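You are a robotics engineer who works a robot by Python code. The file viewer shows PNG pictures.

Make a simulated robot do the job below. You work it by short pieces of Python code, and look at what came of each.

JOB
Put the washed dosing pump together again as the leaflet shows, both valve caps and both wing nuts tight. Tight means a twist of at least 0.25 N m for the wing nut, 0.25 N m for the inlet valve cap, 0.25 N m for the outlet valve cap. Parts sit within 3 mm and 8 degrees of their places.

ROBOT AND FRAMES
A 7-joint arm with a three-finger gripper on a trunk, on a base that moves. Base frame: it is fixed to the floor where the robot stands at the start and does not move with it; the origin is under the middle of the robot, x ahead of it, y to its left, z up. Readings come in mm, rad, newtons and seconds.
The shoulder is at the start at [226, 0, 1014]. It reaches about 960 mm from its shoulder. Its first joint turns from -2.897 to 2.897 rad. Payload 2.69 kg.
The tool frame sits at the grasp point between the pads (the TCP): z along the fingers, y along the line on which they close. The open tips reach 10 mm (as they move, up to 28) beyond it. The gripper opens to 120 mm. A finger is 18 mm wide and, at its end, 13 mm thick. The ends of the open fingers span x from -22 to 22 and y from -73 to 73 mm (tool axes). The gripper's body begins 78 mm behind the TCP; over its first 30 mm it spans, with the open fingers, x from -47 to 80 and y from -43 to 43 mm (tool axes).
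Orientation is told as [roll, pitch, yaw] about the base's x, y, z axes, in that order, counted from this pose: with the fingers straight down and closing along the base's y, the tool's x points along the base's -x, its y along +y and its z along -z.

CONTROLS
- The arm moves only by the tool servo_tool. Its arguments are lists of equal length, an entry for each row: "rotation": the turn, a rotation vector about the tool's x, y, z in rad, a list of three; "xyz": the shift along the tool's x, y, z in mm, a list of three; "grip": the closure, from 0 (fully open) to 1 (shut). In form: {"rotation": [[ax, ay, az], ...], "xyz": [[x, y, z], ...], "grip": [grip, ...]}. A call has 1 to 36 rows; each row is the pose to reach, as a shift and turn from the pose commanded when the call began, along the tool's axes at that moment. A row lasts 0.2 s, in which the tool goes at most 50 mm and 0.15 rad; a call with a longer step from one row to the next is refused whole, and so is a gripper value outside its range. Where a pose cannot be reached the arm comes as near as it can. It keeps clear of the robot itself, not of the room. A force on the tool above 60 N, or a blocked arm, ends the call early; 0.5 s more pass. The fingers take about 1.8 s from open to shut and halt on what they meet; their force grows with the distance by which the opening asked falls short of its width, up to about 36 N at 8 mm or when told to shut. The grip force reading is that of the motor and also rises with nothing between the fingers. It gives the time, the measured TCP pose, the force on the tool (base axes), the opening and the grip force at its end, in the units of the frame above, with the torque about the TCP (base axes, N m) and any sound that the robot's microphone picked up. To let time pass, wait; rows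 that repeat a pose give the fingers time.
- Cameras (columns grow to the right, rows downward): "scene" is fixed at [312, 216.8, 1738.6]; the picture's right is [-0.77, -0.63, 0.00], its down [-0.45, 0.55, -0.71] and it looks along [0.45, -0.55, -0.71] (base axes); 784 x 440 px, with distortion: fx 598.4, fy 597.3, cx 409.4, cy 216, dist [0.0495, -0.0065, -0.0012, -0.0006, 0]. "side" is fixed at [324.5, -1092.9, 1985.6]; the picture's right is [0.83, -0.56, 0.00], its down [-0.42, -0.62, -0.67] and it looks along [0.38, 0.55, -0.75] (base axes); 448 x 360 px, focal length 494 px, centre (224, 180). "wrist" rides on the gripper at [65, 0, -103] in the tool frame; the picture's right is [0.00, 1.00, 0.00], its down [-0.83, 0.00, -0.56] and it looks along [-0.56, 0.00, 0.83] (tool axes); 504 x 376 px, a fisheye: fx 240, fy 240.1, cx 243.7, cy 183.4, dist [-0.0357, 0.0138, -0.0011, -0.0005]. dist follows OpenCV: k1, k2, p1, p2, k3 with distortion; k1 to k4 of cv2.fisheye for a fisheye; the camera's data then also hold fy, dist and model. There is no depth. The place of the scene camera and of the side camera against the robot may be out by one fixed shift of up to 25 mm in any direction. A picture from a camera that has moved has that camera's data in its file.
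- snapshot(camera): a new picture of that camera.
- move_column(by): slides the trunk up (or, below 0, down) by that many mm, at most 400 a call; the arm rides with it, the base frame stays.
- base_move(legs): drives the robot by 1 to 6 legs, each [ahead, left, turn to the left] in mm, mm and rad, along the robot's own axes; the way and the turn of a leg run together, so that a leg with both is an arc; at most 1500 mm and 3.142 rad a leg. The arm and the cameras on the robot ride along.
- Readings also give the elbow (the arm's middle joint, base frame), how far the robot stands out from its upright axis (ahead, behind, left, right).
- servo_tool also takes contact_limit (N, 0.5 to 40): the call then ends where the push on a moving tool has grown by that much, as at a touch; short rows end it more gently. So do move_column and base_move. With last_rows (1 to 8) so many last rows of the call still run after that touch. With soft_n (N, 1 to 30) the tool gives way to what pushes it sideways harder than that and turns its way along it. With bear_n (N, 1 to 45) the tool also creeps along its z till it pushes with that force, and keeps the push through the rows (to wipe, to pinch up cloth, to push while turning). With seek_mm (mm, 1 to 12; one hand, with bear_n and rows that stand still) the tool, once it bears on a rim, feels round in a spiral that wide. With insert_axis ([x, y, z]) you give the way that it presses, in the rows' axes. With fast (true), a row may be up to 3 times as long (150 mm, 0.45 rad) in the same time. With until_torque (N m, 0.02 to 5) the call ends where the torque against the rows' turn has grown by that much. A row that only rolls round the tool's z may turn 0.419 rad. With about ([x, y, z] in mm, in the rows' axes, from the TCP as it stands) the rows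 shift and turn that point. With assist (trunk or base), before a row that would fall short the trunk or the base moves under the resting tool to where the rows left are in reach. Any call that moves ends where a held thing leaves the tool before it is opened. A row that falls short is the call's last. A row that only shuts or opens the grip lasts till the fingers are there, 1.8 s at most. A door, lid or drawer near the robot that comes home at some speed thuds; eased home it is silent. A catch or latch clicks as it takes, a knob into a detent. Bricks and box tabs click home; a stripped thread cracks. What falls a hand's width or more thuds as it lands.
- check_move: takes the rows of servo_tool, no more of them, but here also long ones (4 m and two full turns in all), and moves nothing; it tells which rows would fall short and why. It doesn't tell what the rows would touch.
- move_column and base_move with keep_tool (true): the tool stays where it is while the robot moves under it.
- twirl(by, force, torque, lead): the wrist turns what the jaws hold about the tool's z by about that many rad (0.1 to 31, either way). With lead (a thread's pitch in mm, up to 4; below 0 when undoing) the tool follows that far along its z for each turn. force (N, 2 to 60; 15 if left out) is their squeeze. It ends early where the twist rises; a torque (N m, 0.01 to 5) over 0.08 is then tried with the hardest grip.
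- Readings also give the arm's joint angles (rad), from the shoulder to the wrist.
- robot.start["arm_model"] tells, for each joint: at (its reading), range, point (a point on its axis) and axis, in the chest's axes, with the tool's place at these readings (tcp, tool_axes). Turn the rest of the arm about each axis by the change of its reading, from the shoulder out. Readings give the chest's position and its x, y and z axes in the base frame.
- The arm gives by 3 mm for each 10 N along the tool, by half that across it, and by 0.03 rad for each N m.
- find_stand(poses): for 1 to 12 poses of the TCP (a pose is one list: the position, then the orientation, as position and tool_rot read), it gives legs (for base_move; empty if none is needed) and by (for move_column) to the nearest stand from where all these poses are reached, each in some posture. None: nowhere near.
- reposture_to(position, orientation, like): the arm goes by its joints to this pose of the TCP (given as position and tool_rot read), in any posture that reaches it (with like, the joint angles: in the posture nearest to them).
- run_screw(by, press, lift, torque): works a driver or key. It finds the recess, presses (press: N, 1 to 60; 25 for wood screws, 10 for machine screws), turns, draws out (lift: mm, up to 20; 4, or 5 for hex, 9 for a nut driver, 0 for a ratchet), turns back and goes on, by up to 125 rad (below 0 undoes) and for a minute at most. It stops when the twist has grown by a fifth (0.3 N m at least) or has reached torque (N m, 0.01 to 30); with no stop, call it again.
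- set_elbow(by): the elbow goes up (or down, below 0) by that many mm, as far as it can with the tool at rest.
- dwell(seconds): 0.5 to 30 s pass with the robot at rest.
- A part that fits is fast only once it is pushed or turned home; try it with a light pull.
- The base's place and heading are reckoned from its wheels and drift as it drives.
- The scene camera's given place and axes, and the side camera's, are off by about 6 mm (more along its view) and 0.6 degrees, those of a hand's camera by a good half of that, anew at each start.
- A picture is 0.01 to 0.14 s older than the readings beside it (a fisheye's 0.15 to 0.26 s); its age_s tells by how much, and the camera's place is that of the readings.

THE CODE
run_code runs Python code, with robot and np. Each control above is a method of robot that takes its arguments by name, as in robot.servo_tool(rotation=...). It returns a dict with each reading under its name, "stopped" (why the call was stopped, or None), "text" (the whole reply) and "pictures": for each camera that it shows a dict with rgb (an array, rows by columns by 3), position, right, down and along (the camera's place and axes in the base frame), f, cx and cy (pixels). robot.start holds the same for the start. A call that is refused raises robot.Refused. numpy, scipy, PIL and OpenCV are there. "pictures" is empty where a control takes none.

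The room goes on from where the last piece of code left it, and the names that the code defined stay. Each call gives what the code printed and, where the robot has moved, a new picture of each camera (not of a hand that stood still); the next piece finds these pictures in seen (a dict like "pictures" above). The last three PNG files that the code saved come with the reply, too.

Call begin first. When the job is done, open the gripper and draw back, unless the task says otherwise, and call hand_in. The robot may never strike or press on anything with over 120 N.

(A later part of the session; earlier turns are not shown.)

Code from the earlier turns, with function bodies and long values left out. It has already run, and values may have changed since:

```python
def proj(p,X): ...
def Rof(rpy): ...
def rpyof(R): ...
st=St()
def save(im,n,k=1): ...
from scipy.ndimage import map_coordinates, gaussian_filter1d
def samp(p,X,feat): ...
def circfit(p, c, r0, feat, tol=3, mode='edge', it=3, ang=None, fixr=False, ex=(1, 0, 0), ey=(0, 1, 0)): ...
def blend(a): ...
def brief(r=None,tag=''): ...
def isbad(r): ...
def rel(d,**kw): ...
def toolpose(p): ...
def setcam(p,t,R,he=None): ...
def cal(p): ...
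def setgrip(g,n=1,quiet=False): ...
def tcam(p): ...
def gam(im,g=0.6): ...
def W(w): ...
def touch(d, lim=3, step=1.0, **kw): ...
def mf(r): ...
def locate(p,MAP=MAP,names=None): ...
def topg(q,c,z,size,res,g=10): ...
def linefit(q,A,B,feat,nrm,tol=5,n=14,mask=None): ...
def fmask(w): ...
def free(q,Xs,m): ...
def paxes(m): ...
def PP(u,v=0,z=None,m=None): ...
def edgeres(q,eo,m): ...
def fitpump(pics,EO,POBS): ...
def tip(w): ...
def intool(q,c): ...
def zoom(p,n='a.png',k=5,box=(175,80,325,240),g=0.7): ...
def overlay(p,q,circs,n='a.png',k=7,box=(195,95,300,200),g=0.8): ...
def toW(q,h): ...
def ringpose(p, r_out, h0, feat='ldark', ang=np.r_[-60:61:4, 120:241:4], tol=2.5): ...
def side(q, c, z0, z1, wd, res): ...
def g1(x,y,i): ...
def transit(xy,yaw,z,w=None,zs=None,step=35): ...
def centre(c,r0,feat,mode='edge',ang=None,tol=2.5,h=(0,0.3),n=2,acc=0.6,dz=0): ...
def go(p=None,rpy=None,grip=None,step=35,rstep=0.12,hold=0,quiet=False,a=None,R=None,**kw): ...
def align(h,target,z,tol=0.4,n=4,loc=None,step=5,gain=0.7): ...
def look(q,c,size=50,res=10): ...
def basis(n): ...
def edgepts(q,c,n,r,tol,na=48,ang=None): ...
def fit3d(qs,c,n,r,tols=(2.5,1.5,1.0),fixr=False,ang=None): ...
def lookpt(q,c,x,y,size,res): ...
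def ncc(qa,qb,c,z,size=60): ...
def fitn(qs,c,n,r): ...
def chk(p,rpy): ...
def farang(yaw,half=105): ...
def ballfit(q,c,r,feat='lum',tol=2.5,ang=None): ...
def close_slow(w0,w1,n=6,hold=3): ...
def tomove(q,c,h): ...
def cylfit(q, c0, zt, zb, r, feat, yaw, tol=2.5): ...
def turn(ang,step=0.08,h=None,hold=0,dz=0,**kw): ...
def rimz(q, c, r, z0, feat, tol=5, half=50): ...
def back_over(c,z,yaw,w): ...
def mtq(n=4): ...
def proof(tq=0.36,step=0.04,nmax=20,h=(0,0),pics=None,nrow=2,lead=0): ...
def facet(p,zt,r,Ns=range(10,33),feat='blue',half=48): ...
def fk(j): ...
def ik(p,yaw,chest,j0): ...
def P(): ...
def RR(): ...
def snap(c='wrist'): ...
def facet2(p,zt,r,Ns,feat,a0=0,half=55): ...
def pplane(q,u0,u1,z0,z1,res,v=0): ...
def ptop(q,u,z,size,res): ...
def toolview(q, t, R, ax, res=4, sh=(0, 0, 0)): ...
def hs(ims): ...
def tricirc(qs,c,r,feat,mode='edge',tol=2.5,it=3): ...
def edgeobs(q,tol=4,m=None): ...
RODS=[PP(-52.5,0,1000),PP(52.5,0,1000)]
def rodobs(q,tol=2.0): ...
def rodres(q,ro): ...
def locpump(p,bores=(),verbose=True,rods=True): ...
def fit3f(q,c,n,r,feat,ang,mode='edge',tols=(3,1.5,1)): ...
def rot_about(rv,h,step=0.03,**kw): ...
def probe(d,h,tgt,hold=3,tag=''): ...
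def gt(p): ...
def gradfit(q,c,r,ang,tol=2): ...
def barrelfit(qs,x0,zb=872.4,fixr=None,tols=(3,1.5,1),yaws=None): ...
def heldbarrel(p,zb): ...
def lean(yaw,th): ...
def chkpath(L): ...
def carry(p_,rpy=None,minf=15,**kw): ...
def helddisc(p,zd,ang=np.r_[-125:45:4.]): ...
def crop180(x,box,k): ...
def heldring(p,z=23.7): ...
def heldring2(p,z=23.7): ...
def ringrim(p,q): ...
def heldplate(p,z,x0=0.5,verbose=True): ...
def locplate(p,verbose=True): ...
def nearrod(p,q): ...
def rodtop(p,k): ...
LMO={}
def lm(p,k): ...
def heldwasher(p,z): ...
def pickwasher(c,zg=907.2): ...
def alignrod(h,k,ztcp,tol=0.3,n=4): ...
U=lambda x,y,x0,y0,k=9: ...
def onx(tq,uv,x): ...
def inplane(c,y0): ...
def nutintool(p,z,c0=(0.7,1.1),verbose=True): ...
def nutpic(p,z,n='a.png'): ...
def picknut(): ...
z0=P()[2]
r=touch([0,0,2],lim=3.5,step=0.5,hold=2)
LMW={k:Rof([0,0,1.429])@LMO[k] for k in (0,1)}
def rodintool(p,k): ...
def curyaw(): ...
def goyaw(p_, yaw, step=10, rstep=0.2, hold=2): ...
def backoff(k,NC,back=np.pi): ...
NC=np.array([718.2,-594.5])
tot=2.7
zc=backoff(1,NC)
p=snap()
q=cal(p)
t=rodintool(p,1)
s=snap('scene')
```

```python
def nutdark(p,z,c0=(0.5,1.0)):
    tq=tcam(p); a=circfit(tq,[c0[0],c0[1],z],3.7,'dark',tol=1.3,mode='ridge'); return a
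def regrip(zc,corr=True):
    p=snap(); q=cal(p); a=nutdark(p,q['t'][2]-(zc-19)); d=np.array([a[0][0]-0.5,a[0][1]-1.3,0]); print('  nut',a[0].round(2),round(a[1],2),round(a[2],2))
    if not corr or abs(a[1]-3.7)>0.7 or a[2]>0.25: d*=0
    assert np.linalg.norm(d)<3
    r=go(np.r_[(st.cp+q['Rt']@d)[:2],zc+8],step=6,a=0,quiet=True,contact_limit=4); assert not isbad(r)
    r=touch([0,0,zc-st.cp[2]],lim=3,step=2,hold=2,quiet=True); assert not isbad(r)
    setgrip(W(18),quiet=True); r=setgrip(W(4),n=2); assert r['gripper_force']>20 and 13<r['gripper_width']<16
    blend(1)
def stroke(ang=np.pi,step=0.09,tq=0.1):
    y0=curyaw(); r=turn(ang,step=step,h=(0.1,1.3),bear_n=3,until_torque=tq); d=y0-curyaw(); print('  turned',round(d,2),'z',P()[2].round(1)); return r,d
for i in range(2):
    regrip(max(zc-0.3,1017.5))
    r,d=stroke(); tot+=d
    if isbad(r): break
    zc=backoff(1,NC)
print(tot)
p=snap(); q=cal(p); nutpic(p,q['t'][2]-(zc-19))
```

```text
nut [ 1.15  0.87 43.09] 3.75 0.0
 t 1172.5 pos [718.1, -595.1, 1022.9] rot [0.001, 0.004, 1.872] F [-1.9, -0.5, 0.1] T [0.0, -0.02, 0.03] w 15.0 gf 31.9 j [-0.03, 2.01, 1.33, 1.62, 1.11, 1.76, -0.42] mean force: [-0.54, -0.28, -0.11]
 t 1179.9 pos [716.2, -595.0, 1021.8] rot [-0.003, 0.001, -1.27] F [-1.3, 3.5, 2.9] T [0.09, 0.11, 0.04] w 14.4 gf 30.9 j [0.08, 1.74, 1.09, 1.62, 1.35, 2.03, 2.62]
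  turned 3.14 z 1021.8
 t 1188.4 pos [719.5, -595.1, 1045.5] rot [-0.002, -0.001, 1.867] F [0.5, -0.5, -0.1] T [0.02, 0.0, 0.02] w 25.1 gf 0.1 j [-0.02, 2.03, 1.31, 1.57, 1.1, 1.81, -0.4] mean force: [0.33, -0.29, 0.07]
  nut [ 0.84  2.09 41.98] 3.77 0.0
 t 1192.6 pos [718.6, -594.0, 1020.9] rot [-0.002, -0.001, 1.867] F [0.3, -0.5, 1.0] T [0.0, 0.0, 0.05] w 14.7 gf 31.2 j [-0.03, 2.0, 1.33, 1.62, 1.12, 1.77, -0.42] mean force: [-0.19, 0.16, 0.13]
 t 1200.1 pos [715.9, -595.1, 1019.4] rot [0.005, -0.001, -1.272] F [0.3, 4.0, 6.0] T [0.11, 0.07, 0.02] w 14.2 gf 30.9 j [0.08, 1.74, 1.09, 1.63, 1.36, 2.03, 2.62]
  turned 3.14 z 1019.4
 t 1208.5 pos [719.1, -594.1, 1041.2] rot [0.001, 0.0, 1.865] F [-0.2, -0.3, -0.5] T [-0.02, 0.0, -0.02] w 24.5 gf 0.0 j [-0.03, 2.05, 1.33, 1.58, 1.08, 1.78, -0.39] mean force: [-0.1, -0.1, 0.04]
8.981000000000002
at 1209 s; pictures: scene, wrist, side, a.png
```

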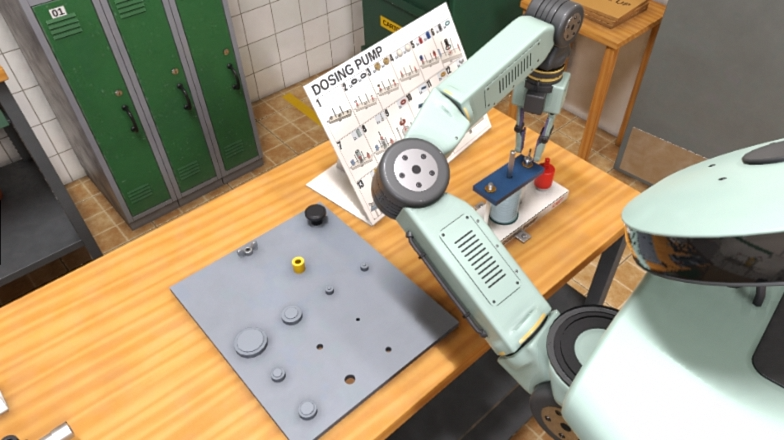

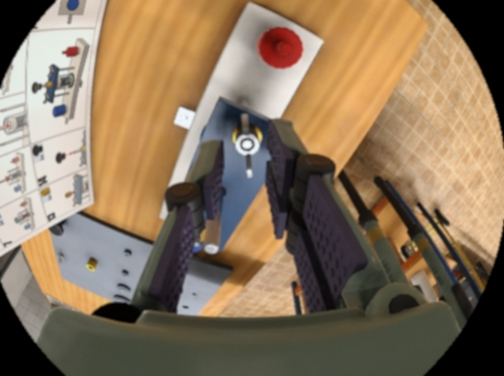

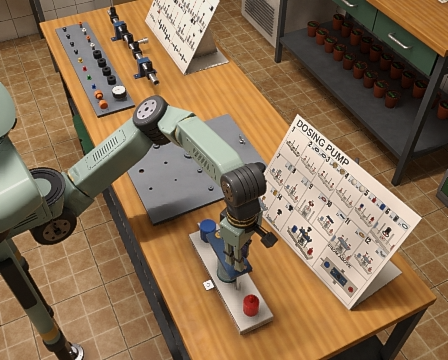

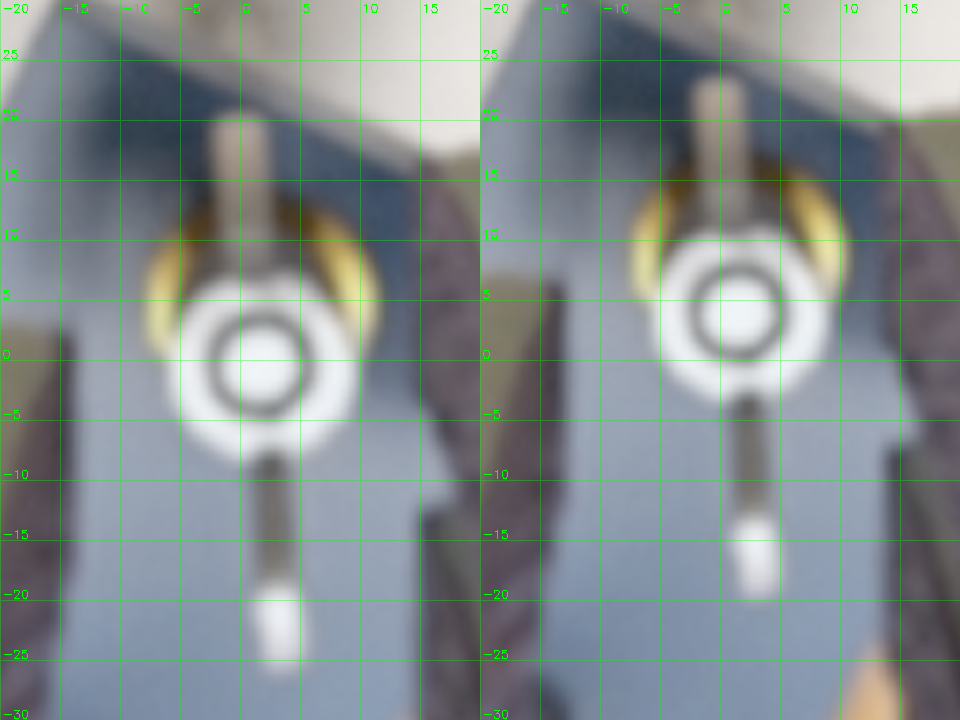

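```python
def wingang(p,z,c):
    # angle of the wings about the tool's z, from the tool's x
    tq=tcam(p); A=np.arange(-0.5,0.501,0.01); sc=[]
    for a in A:
        u=np.array([np.cos(a),np.sin(a),0]); v=np.array([-u[1],u[0],0]); rr=np.array([-18,-17,-16,-15,-14.])
        X=np.array([c[0],c[1],z-9.7])+rr[:,None]*u
        sc.append(samp(tq,X,'lum').mean()*2-samp(tq,X+3*v,'lum').mean()-samp(tq,X-3*v,'lum').mean())
    sc=gaussian_filter1d(np.array(sc),3); return A[np.argmax(sc)],sc.max()
zz=q['t'][2]-(zc-19); a=nutdark(p,zz); print(a,wingang(p,zz,a[0]))
def stroke(ang=np.pi,step=0.06,tq=0.1):
    y0=curyaw(); n=int(np.ceil(ang/(step*30)))
    for i in range(n):
        r=turn(ang/n,step=step,h=(0.1,1.3),bear_n=3,until_torque=tq)
        if isbad(r): break
    d=y0-curyaw(); print('  turned',round(d,2),'z',P()[2].round(1)); return r,d
r=go(st.cp,[0,0,curyaw()+0.07],a=0,hold=2,quiet=True)
regrip(max(zc-0.2,1017.8))
r,d=stroke(); tot+=d
p=snap(); nutpic(p,19); print(tot)
```

```text
(array([-0.36,  1.7 , 40.97]), np.float64(3.9000708631473064), 0.08046670667979572) (np.float64(-0.08999999999999964), np.float64(182.28464529700108))
  nut [-0.08  1.74 40.75] 3.93 0.1
 t 1213.3 pos [718.5, -593.4, 1017.1] rot [0.002, -0.001, 1.929] F [-0.5, -1.1, -0.4] T [0.0, 0.0, -0.01] w 14.3 gf 35.9 j [-0.04, 2.03, 1.36, 1.63, 1.09, 1.74, -0.47] mean force: [-0.77, -0.14, 0.09]
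 t 1219.1 pos [717.4, -594.6, 1017.3] rot [0.006, -0.001, 0.366] F [1.0, 1.0, 3.0] T [0.01, 0.0, 0.02] w 14.3 gf 35.5 j [0.02, 1.86, 1.21, 1.62, 1.24, 1.9, 1.03]
 t 1224.8 pos [715.7, -594.7, 1017.0] rot [-0.001, 0.004, -1.201] F [1.9, 2.3, 2.7] T [0.13, -0.16, 0.04] w 14.3 gf 35.5 j [0.07, 1.75, 1.11, 1.62, 1.34, 2.02, 2.56]
  turned 3.13 z 1017.0
12.111
at 1225 s; pictures: scene, wrist, side, a.png
```

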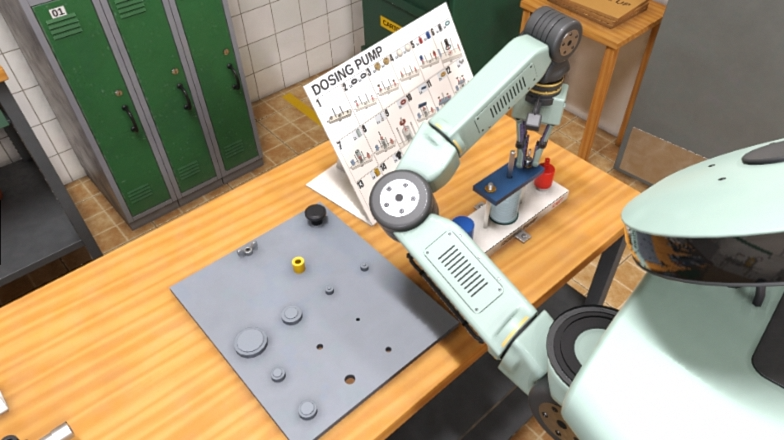

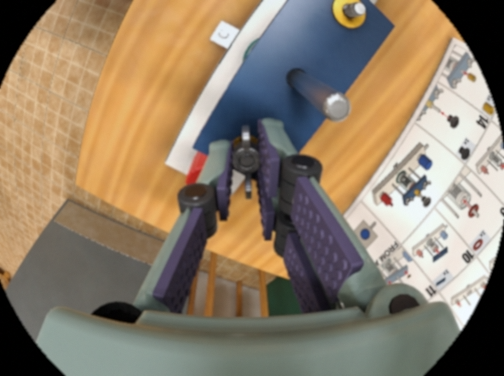

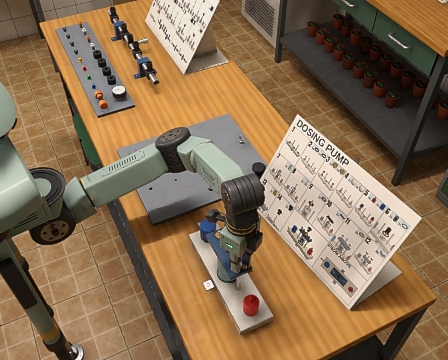

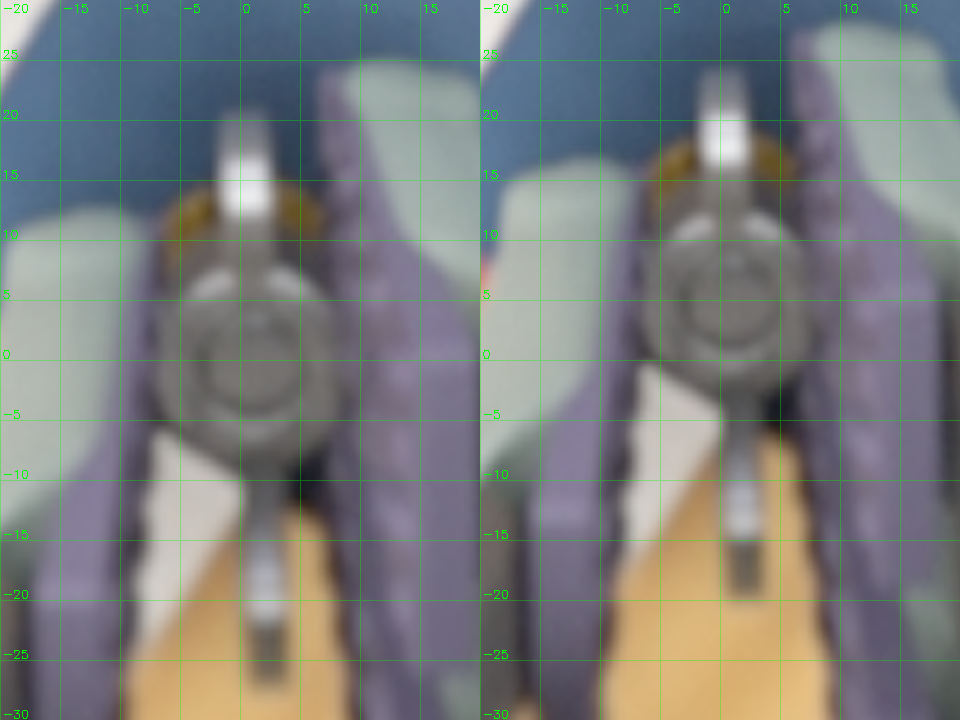

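```python
def cycle(k,NC,zg,tq=0.1,step=0.06):
    zc=backoff(k,NC)
    p=snap(); q=cal(p); zz=q['t'][2]-999.5; a=nutdark(p,zz); w=wingang(p,zz,a[0]); print('  wings',np.round(w,2))
    nutpic(p,zz,'b.png')
    if w[1]>60 and abs(w[0])>0.03: r=go(st.cp,[0,0,curyaw()-w[0]],a=0,hold=2,quiet=True)
    regrip(zg)
    return stroke(min(np.pi,curyaw()+1.35),step=step,tq=tq)
for i in range(2):
    r,d=cycle(1,NC,1018.4); tot+=d
    if isbad(r): break
p=snap(); nutpic(p,19); print(tot)
```

```text
t 1233.2 pos [718.8, -593.3, 1041.1] rot [0.0, 0.001, 1.939] F [0.2, 0.1, 0.2] T [0.01, 0.03, 0.0] w 25.3 gf 0.0 j [-0.03, 2.04, 1.32, 1.58, 1.08, 1.78, -0.46] mean force: [0.29, -0.15, -0.18]
  wings [ -0.04 188.9 ]
  nut [-0.03  2.57 41.26] 3.98 0.09
 t 1238.3 pos [718.0, -595.2, 1016.3] rot [0.0, 0.002, 1.973] F [-0.2, 0.2, 0.1] T [0.02, -0.01, -0.01] w 14.4 gf 31.8 j [-0.04, 2.02, 1.35, 1.63, 1.1, 1.74, -0.52] mean force: [0.51, -0.11, -0.03]
 t 1244.1 pos [716.9, -595.4, 1016.2] rot [-0.006, -0.002, 0.403] F [1.6, 0.2, 2.6] T [0.11, -0.07, 0.07] w 14.4 gf 31.5 j [0.01, 1.86, 1.21, 1.63, 1.25, 1.9, 0.98]
 t 1249.9 pos [716.1, -594.7, 1016.2] rot [0.003, -0.003, -1.164] F [5.4, -0.3, 2.2] T [-0.07, -0.09, 0.05] w 14.4 gf 31.8 j [0.06, 1.75, 1.11, 1.64, 1.35, 2.01, 2.51]
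  turned 3.14 z 1016.2
 t 1258.2 pos [717.5, -593.3, 1039.2] rot [0.001, 0.002, 1.978] F [0.3, 0.7, -0.8] T [-0.02, -0.01, -0.01] w 25.2 gf 0.1 j [-0.03, 2.04, 1.32, 1.59, 1.09, 1.78, -0.51] mean force: [0.22, -0.09, 0.06]
  wings [ -0.03 192.04]
  nut [ 0.64  0.65 39.47] 4.08 0.2
 t 1262.7 pos [718.2, -593.3, 1016.3] rot [0.002, 0.001, 1.974] F [-2.3, -0.7, -0.4] T [-0.04, 0.05, 0.0] w 14.2 gf 31.5 j [-0.04, 2.01, 1.34, 1.63, 1.11, 1.75, -0.52] mean force: [-1.51, -1.07, -0.14]
 t 1268.6 pos [716.6, -594.9, 1017.2] rot [0.001, 0.008, 0.41] F [0.5, -1.5, 3.1] T [0.01, 0.02, 0.04] w 14.2 gf 31.0 j [0.02, 1.85, 1.2, 1.63, 1.25, 1.91, 0.98]
 t 1274.4 pos [717.2, -594.8, 1016.0] rot [-0.004, -0.007, -1.164] F [1.6, -3.3, 2.8] T [-0.01, 0.03, 0.02] w 14.2 gf 31.2 j [0.06, 1.74, 1.1, 1.64, 1.35, 2.02, 2.52]
  turned 3.14 z 1016.0
18.386000000000003
at 1274 s; pictures: scene, wrist, side, b.png, a.png
```

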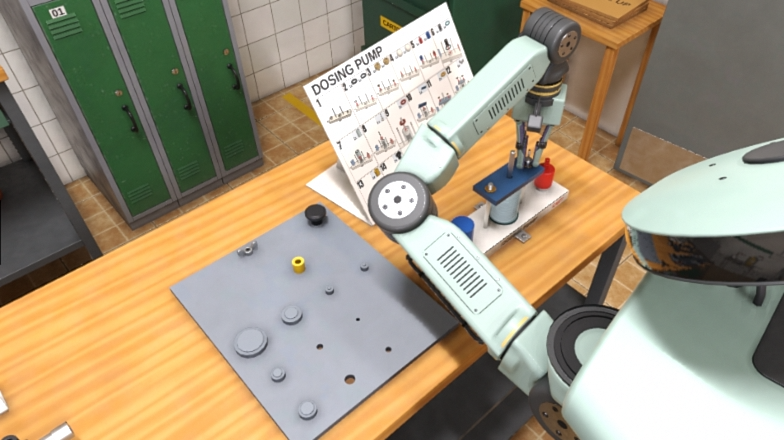

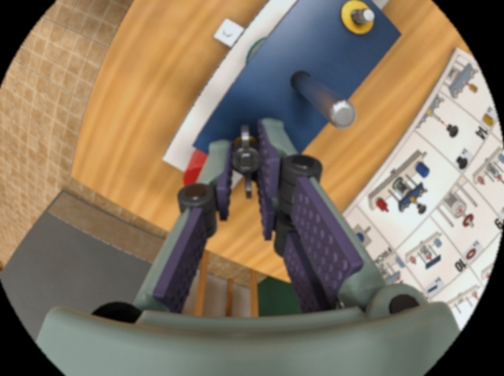

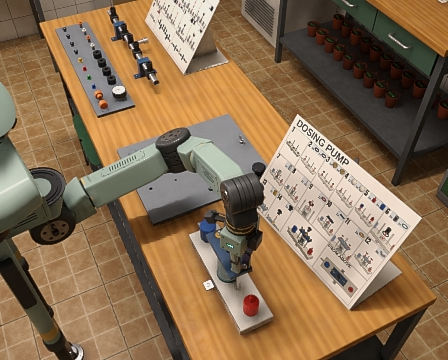

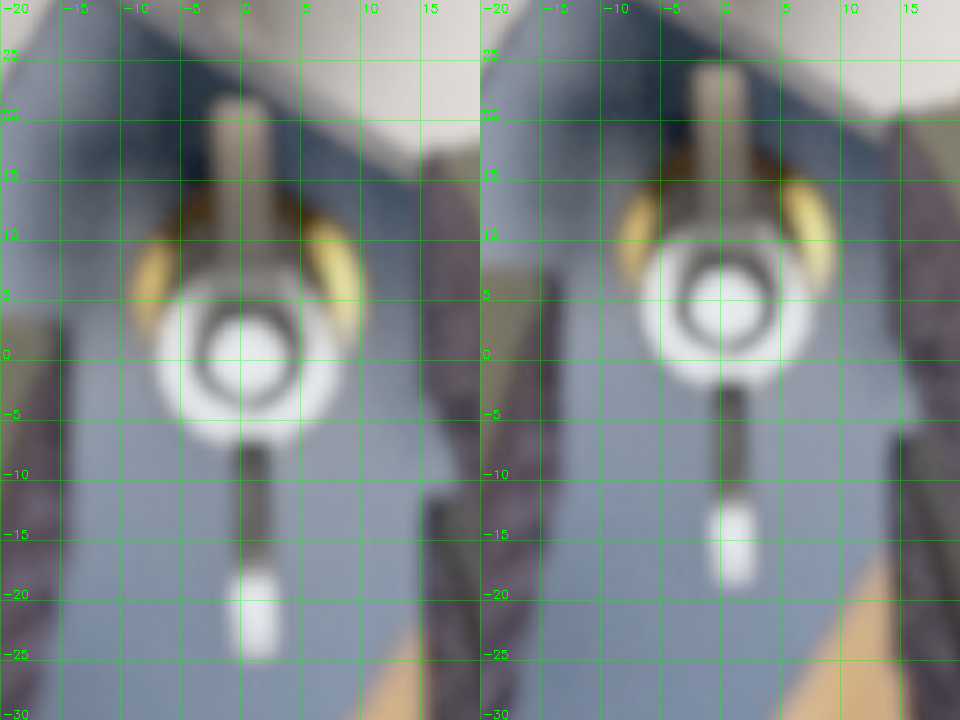

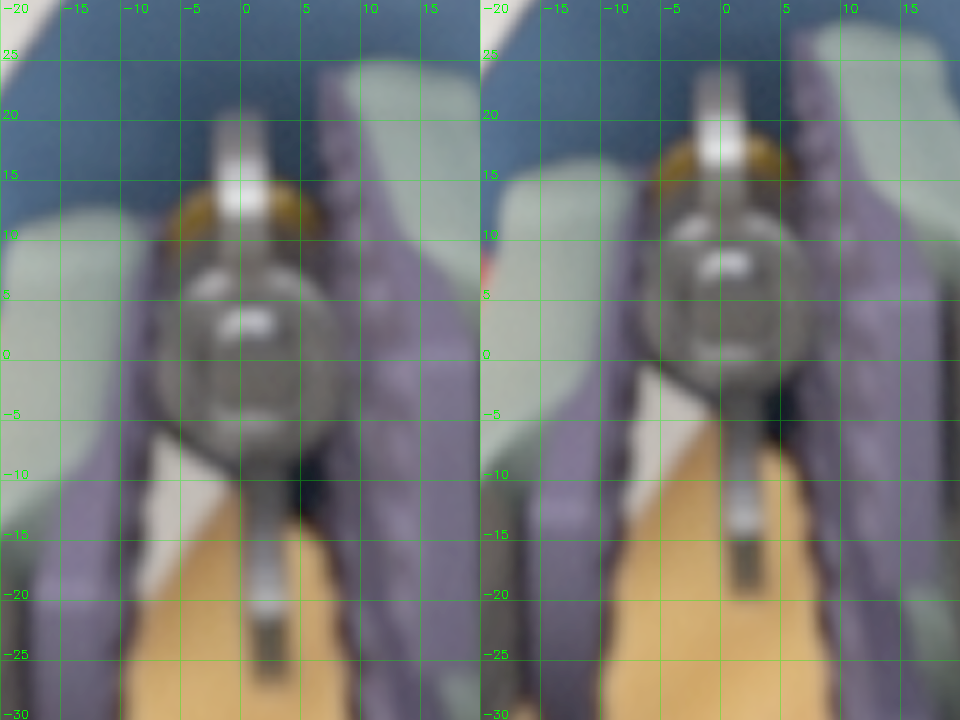

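```python
def regrip(zc,corr=True):
    p=snap(); q=cal(p); a=nutdark(p,q['t'][2]-1000); d=np.array([a[0][0]-0.2,a[0][1]-1.3,0]); print('  nut',a[0].round(2),round(a[1],2),round(a[2],2))
    if not corr or abs(a[1]-3.8)>0.7 or a[2]>0.3: d*=0
    assert np.linalg.norm(d)<3
    dz=zc-q['t'][2]
    r=go(st.cp+q['Rt']@d+[0,0,dz+8],step=6,a=0,quiet=True,contact_limit=4); assert not isbad(r)
    r=touch([0,0,-8],lim=3,step=2,hold=2,quiet=True); assert not isbad(r)
    setgrip(W(18),quiet=True); r=setgrip(W(4),n=2); assert r['gripper_force']>20 and 13<r['gripper_width']<16
    blend(1)
for i in range(2):
    r,d=cycle(1,NC,1017.6); tot+=d
    if isbad(r): break
p=snap(); nutpic(p,19); print(tot)
```

```text
t 1282.7 pos [718.0, -593.6, 1039.2] rot [0.0, -0.005, 1.986] F [0.9, 0.0, -0.1] T [0.0, 0.01, 0.0] w 25.3 gf 0.1 j [-0.03, 2.03, 1.32, 1.59, 1.09, 1.79, -0.52] mean force: [0.01, -0.22, -0.33]
  wings [ -0.06 189.43]
  nut [ 2.    1.54 39.28] 3.93 0.1
 t 1287.8 pos [718.6, -594.3, 1016.8] rot [-0.002, -0.007, 2.054] F [-0.4, 0.1, -1.0] T [0.0, 0.05, -0.02] w 14.4 gf 30.8 j [-0.03, 2.01, 1.35, 1.62, 1.11, 1.75, -0.6] mean force: [0.04, -0.14, 0.05]
 t 1293.6 pos [717.3, -595.3, 1018.0] rot [0.004, -0.006, 0.482] F [-1.7, 2.8, 2.4] T [0.0, 0.02, 0.02] w 14.4 gf 30.5 j [0.02, 1.86, 1.21, 1.63, 1.25, 1.9, 0.91]
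 t 1299.4 pos [717.3, -595.0, 1015.7] rot [0.01, 0.006, -1.087] F [0.1, 3.4, 1.6] T [0.05, 0.05, 0.05] w 14.4 gf 30.8 j [0.07, 1.75, 1.11, 1.63, 1.35, 2.02, 2.44]
  turned 3.14 z 1015.7
 t 1307.8 pos [716.7, -595.3, 1037.6] rot [0.003, -0.001, 2.049] F [0.4, 0.6, 0.0] T [0.01, 0.0, 0.01] w 25.0 gf 0.0 j [-0.02, 2.03, 1.32, 1.59, 1.09, 1.79, -0.59] mean force: [0.28, 0.03, -0.38]
  wings [ -0.02 183.6 ]
  nut [ 1.14 -0.55 37.72] 3.92 0.09
 t 1312.0 pos [718.2, -595.1, 1018.6] rot [0.005, 0.001, 2.049] F [-4.3, -1.8, 0.3] T [-0.01, 0.06, 0.02] w 14.6 gf 30.4 j [-0.04, 2.01, 1.34, 1.62, 1.11, 1.75, -0.59] mean force: [-3.01, -1.19, -0.23]
 t 1317.8 pos [718.2, -594.5, 1018.9] rot [-0.002, 0.01, 0.485] F [-2.5, 0.7, 4.6] T [0.0, 0.13, 0.07] w 14.6 gf 30.7 j [0.02, 1.85, 1.2, 1.62, 1.25, 1.91, 0.91]
 t 1323.6 pos [717.9, -595.9, 1017.7] rot [-0.008, 0.003, -1.088] F [-1.3, 2.3, 2.2] T [0.02, 0.01, 0.03] w 14.6 gf 31.2 j [0.07, 1.74, 1.1, 1.62, 1.35, 2.02, 2.44]
  turned 3.14 z 1017.7
24.664
at 1324 s; pictures: scene, wrist, side, b.png, a.png
```

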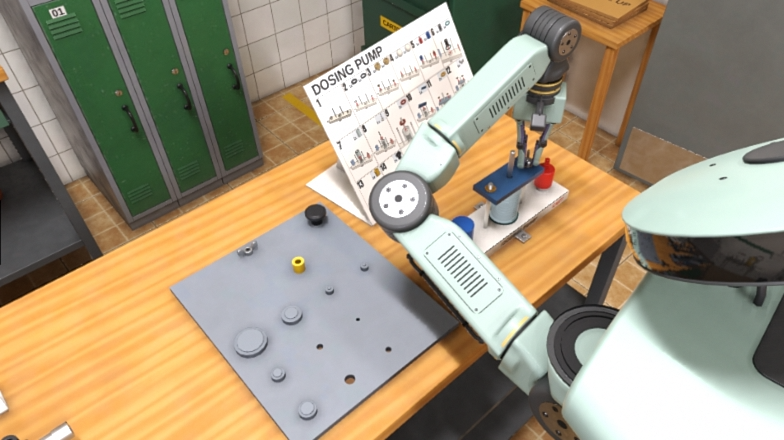

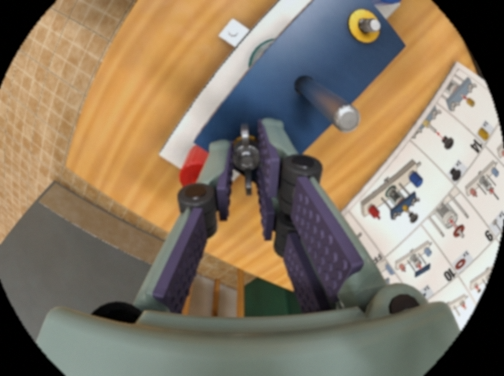

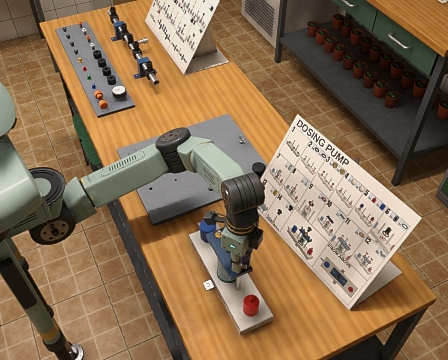

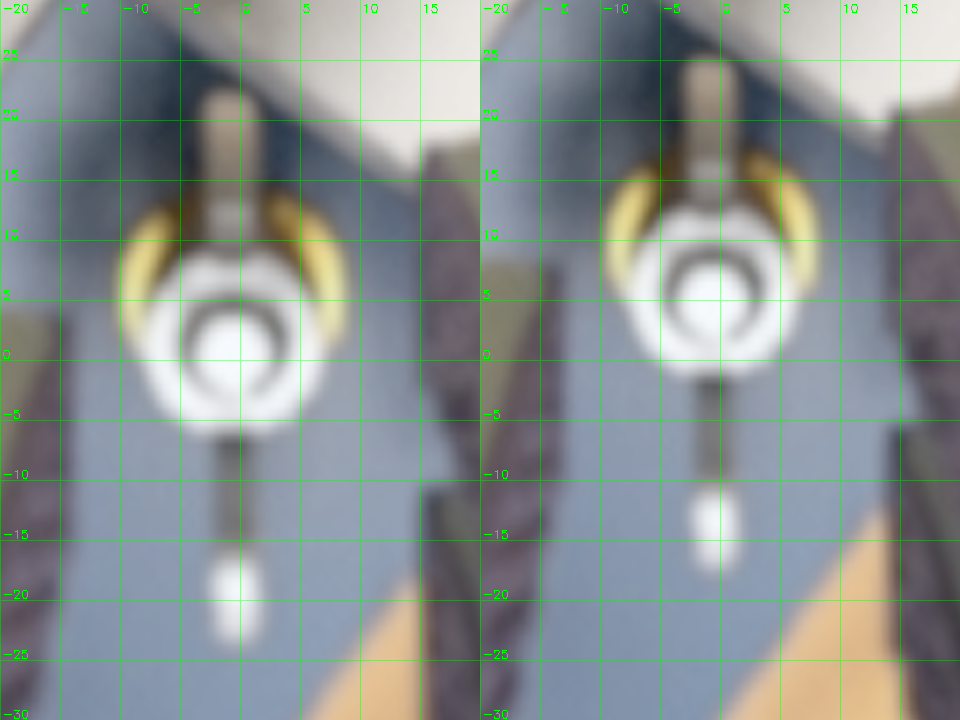

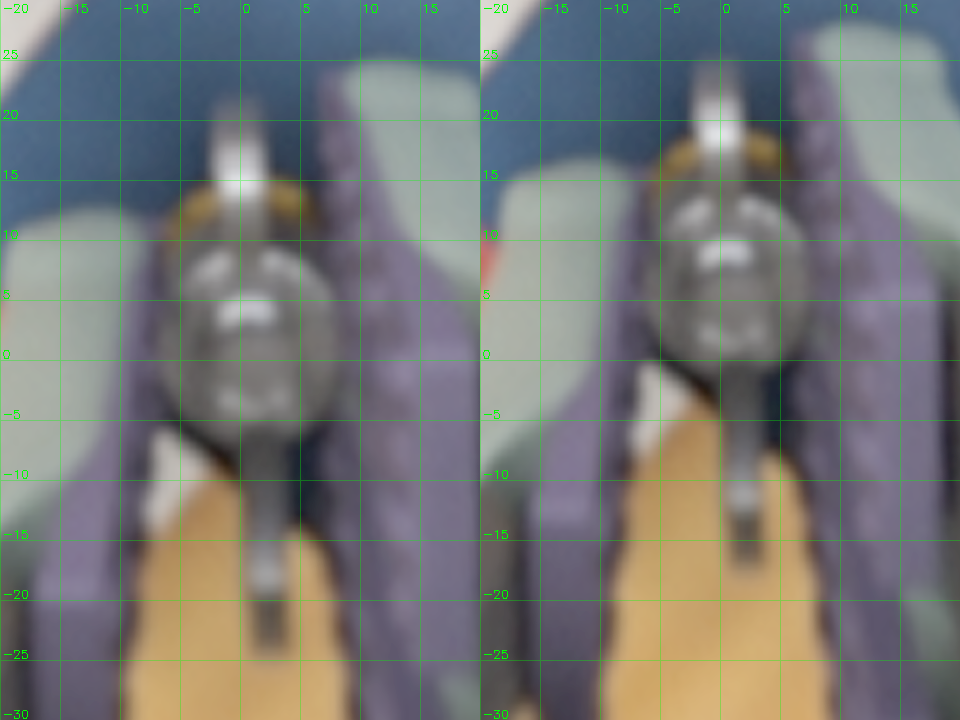

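```python
for i in range(2):
    r,d=cycle(1,NC,1017.3,step=0.05); tot+=d
    if isbad(r): break
p=snap(); nutpic(p,19); print(tot)
```

```text
t 1331.5 pos [719.2, -593.3, 1041.2] rot [0.003, -0.003, 2.052] F [-1.7, 0.3, 0.9] T [-0.01, -0.01, 0.03] w 25.1 gf 0.2 j [-0.03, 2.04, 1.32, 1.58, 1.08, 1.78, -0.58] mean force: [-0.16, -0.03, -0.12]
  wings [ -0.07 167.13]
  nut [ 1.59  1.97 40.58] 3.85 0.09
 t 1336.7 pos [718.4, -594.6, 1017.2] rot [0.002, -0.003, 2.119] F [0.7, 0.3, -0.6] T [-0.01, -0.03, 0.02] w 14.7 gf 31.1 j [-0.04, 2.02, 1.36, 1.63, 1.1, 1.74, -0.66] mean force: [0.31, 0.07, 0.06]
 t 1341.3 pos [717.7, -595.4, 1016.2] rot [0.001, -0.005, 1.076] F [-0.5, 3.1, 4.7] T [0.01, 0.02, 0.02] w 14.7 gf 31.3 j [0.0, 1.91, 1.26, 1.62, 1.2, 1.85, 0.34]
 t 1345.8 pos [717.4, -596.7, 1015.3] rot [0.008, 0.003, 0.028] F [-1.7, 3.1, 1.2] T [0.01, 0.04, 0.04] w 14.7 gf 31.5 j [0.04, 1.82, 1.18, 1.62, 1.28, 1.94, 1.35]
 t 1350.4 pos [716.2, -596.4, 1015.8] rot [0.005, 0.007, -1.018] F [-0.1, 4.9, 4.1] T [0.09, 0.02, 0.04] w 14.7 gf 31.5 j [0.07, 1.75, 1.12, 1.63, 1.34, 2.01, 2.37]
  turned 3.14 z 1015.8
 t 1358.9 pos [718.0, -592.8, 1038.2] rot [0.003, 0.006, 2.119] F [0.7, 0.6, -0.6] T [-0.01, 0.02, 0.01] w 25.3 gf 0.1 j [-0.04, 2.04, 1.32, 1.6, 1.09, 1.78, -0.65] mean force: [-0.31, -0.07, 0.08]
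  wings [ -0.04 142.67]
  nut [ 2.06  1.81 38.18] 3.6 0.08
 t 1363.6 pos [719.0, -595.1, 1017.5] rot [0.003, 0.008, 2.154] F [-1.0, -0.5, -0.8] T [-0.04, -0.03, 0.02] w 14.8 gf 32.0 j [-0.04, 2.02, 1.35, 1.63, 1.1, 1.74, -0.7] mean force: [-0.68, -0.3, -0.09]
 t 1368.2 pos [717.7, -594.6, 1017.0] rot [-0.001, 0.005, 1.11] F [-3.2, 7.8, 4.8] T [0.13, 0.09, 0.07] w 14.8 gf 31.0 j [0.0, 1.9, 1.25, 1.63, 1.2, 1.85, 0.3]
 t 1372.7 pos [718.2, -595.4, 1016.1] rot [0.0, 0.005, 0.068] F [-1.8, 7.4, 4.1] T [0.21, -0.02, 0.04] w 14.5 gf 31.7 j [0.04, 1.81, 1.18, 1.63, 1.28, 1.94, 1.31]
 t 1377.4 pos [717.3, -595.1, 1016.8] rot [-0.004, -0.001, -0.985] F [0.6, 4.5, 2.4] T [0.14, -0.08, 0.05] w 14.5 gf 31.0 j [0.06, 1.74, 1.11, 1.63, 1.34, 2.01, 2.34]
  turned 3.14 z 1016.8
30.94
at 1377 s; pictures: scene, wrist, side, b.png, a.png
```

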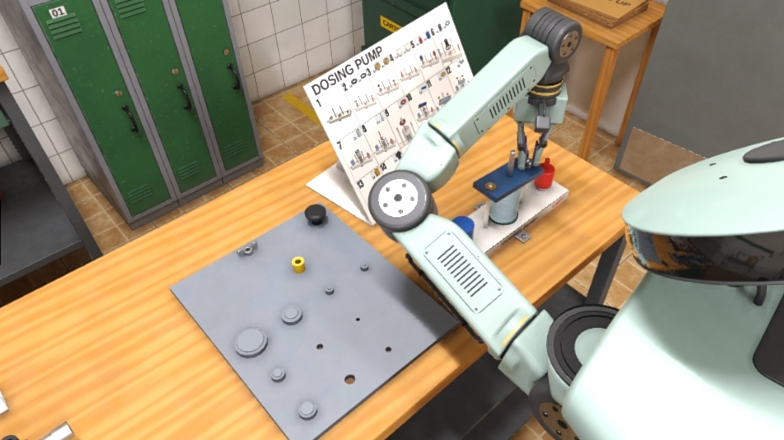

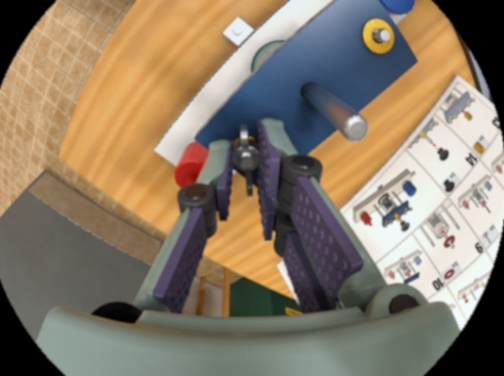

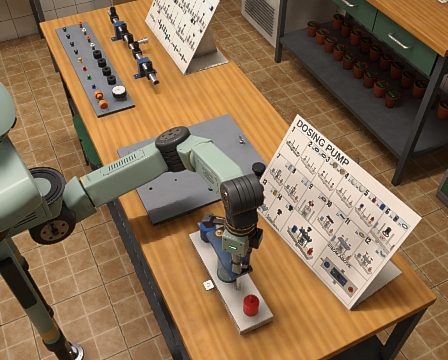

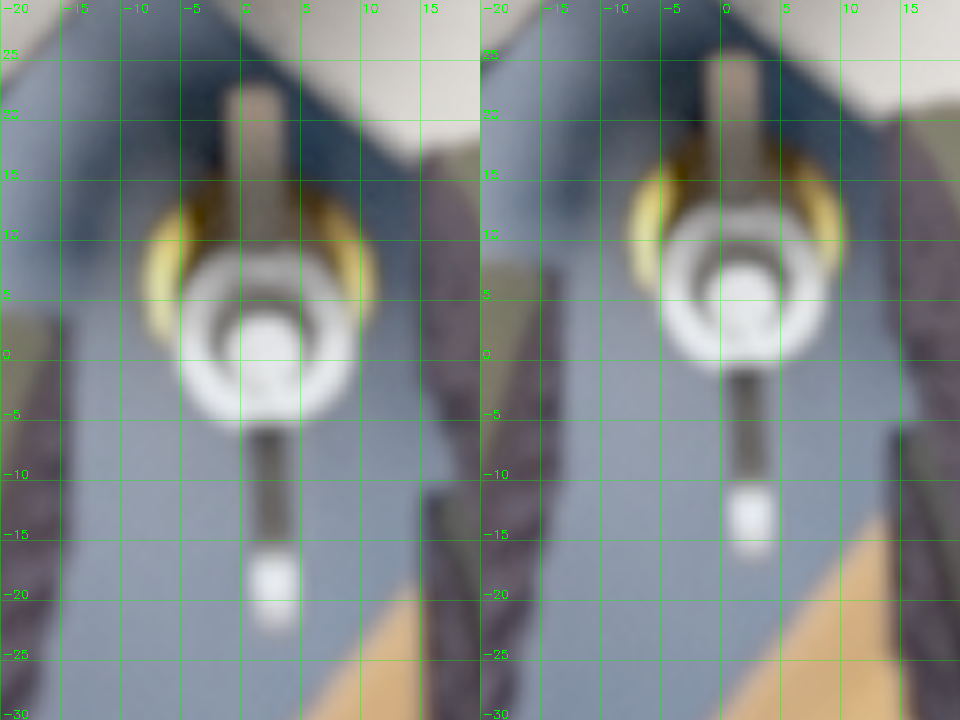

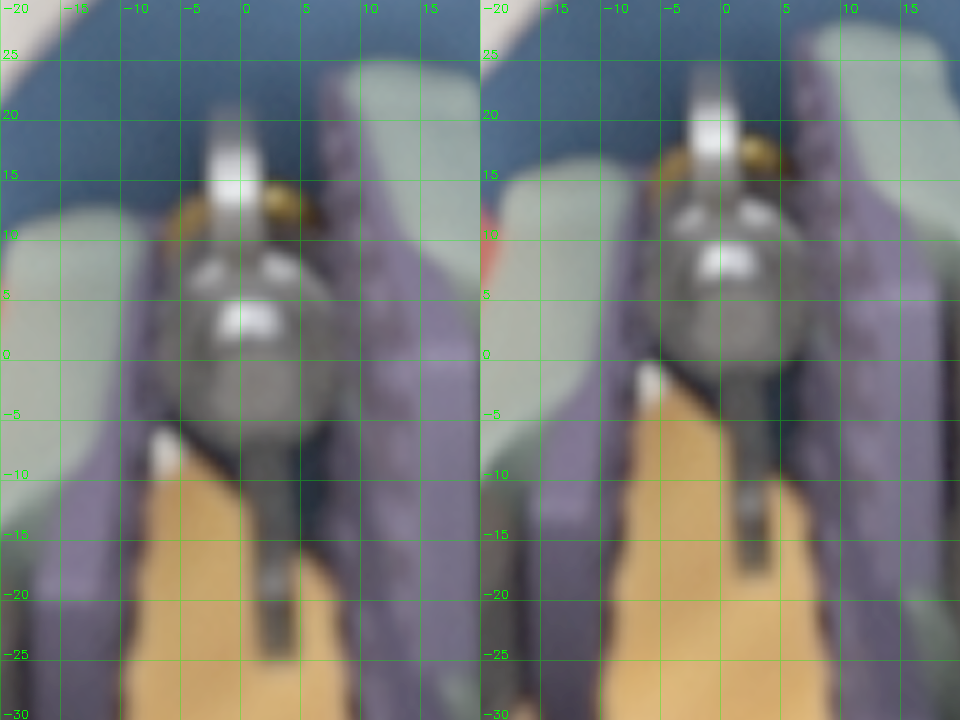

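```python
s=snap('scene'); save(s['rgb'][130:230,460:560],'a.png',9)
s2=snap('side'); save(s2['rgb'][215:305,190:280],'b.png',9)
p=snap(); save(p['rgb'],'c.png',2)
```

```text
at 1377 s; pictures: a.png, b.png, c.png
```

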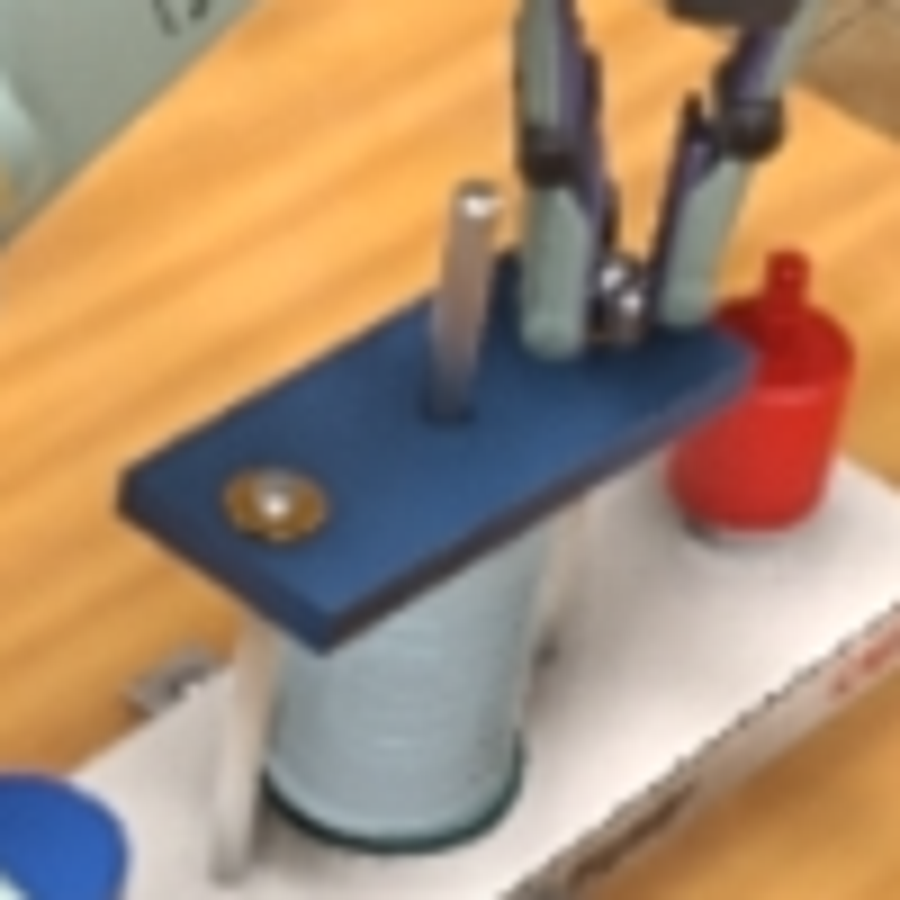

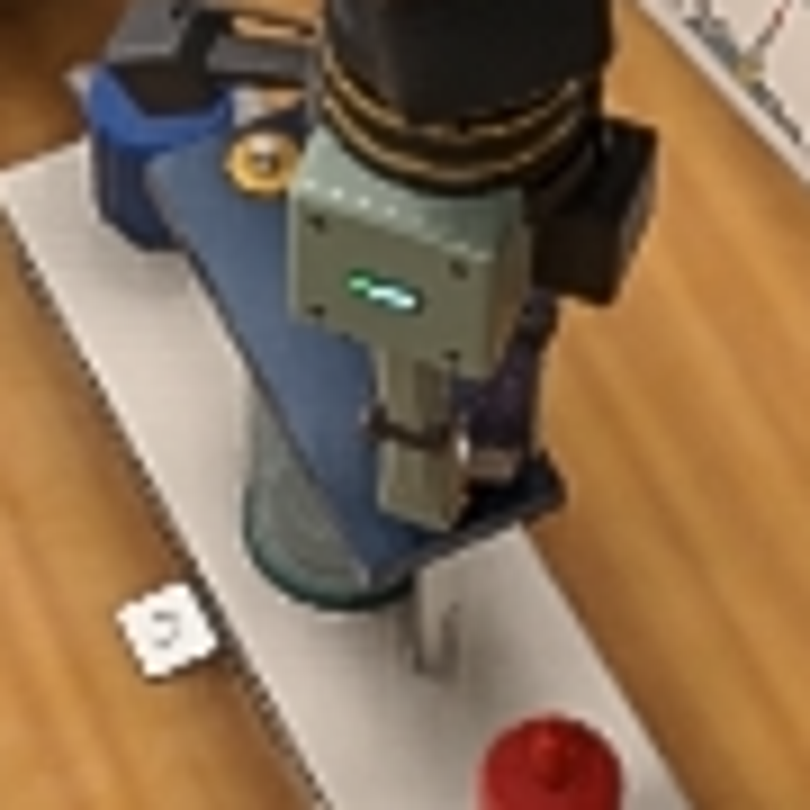

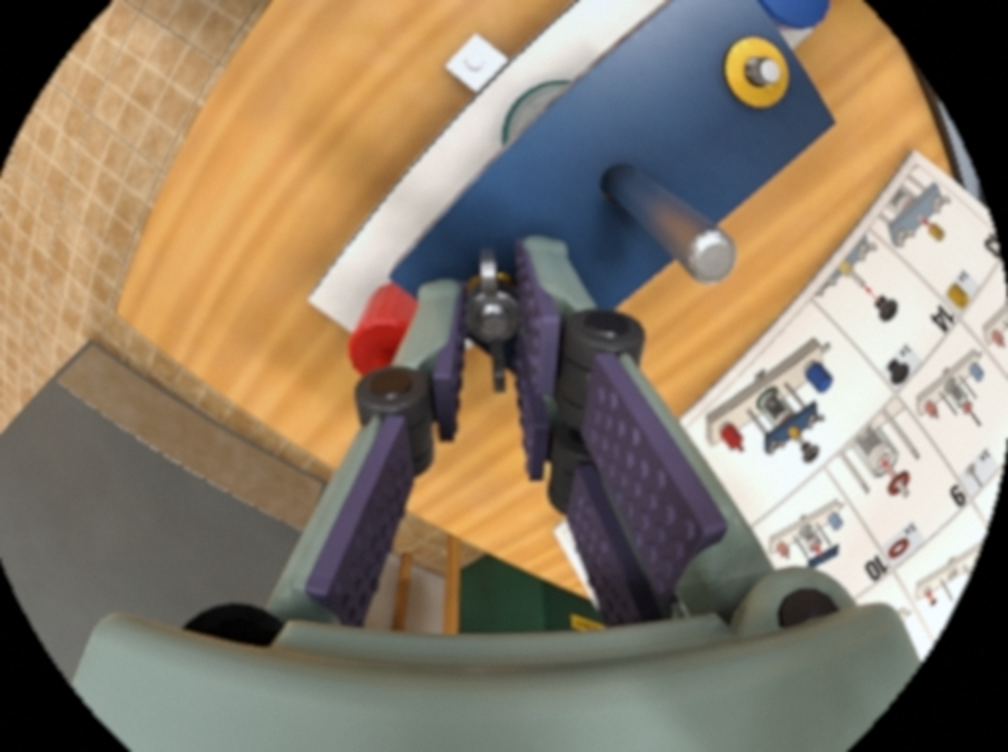

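```python
def scenepic(n=None):
    s=snap('scene'); im=s['rgb'][130:230,460:560]
    if n: save(im,n,9)
    return s
def washerpx(s,k=0):
    a=s['rgb'].astype(float); x0,y0=((482,178),(519,155))[k]; sub=a[y0:y0+18,x0:x0+18]
    m=np.clip(sub[...,0]-sub[...,2]-25,0,60); yy,xx=np.mgrid[:18,:18]; return np.array([x0+(m*xx).sum()/m.sum(),y0+(m*yy).sum()/m.sum()]).round(2)
s=scenepic(); print(washerpx(s), proj(s,RODS[0]+[0,0,-13])-proj(s,RODS[0]+[0,0,-3]))
ims=[s['rgb'][150:215,465:545]]
for i in range(5):
    r=turn(-1.04,step=0.07,h=(0.1,1.3),bear_n=1.5,until_torque=0.25,hold=1); tot-=1.04
    assert not isbad(r)
    s=scenepic(); print(round(tot,2),washerpx(s)); ims.append(s['rgb'][150:215,465:545])
save(np.vstack([np.hstack(ims[:3]),np.hstack(ims[3:6])]),'a.png',6)
```

```text
[488.96 187.42] [-0.43  4.  ]
 t 1381.0 pos [717.2, -594.6, 1015.8] rot [0.001, 0.004, 0.049] F [-2.4, 6.9, 0.5] T [0.17, 0.08, -0.05] w 14.5 gf 31.3 j [0.03, 1.83, 1.19, 1.63, 1.27, 1.92, 1.33]
29.9 [489.03 187.52]
 t 1384.4 pos [717.8, -594.0, 1015.2] rot [0.004, 0.003, 1.084] F [-3.8, 4.5, 3.2] T [0.14, 0.15, -0.09] w 14.5 gf 30.9 j [-0.01, 1.93, 1.28, 1.63, 1.18, 1.82, 0.34]
28.86 [489.29 187.51]
 t 1387.9 pos [718.2, -593.8, 1016.5] rot [0.003, 0.0, 2.13] F [-1.0, 2.5, 2.0] T [0.1, 0.11, 0.03] w 14.5 gf 31.0 j [-0.05, 2.07, 1.4, 1.63, 1.06, 1.69, -0.65]
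27.82 [489.41 187.9 ]
 t 1391.4 pos [717.2, -594.0, 1016.3] rot [0.001, -0.004, -3.115] F [-1.5, 4.7, -0.5] T [0.03, 0.01, -0.03] w 14.5 gf 31.3 j [-0.07, 2.18, 1.49, 1.63, 0.96, 1.6, -1.62]
26.78 [489.58 188.15]
 t 1394.8 pos [717.3, -593.6, 1015.3] rot [0.001, -0.003, -2.075] F [-0.2, 5.3, 2.5] T [0.06, 0.02, -0.08] w 14.5 gf 31.3 j [-0.07, 2.18, 1.49, 1.64, 0.96, 1.6, -2.67]
25.74 [489.35 188.27]
at 1395 s; pictures: scene, wrist, side, a.png
```

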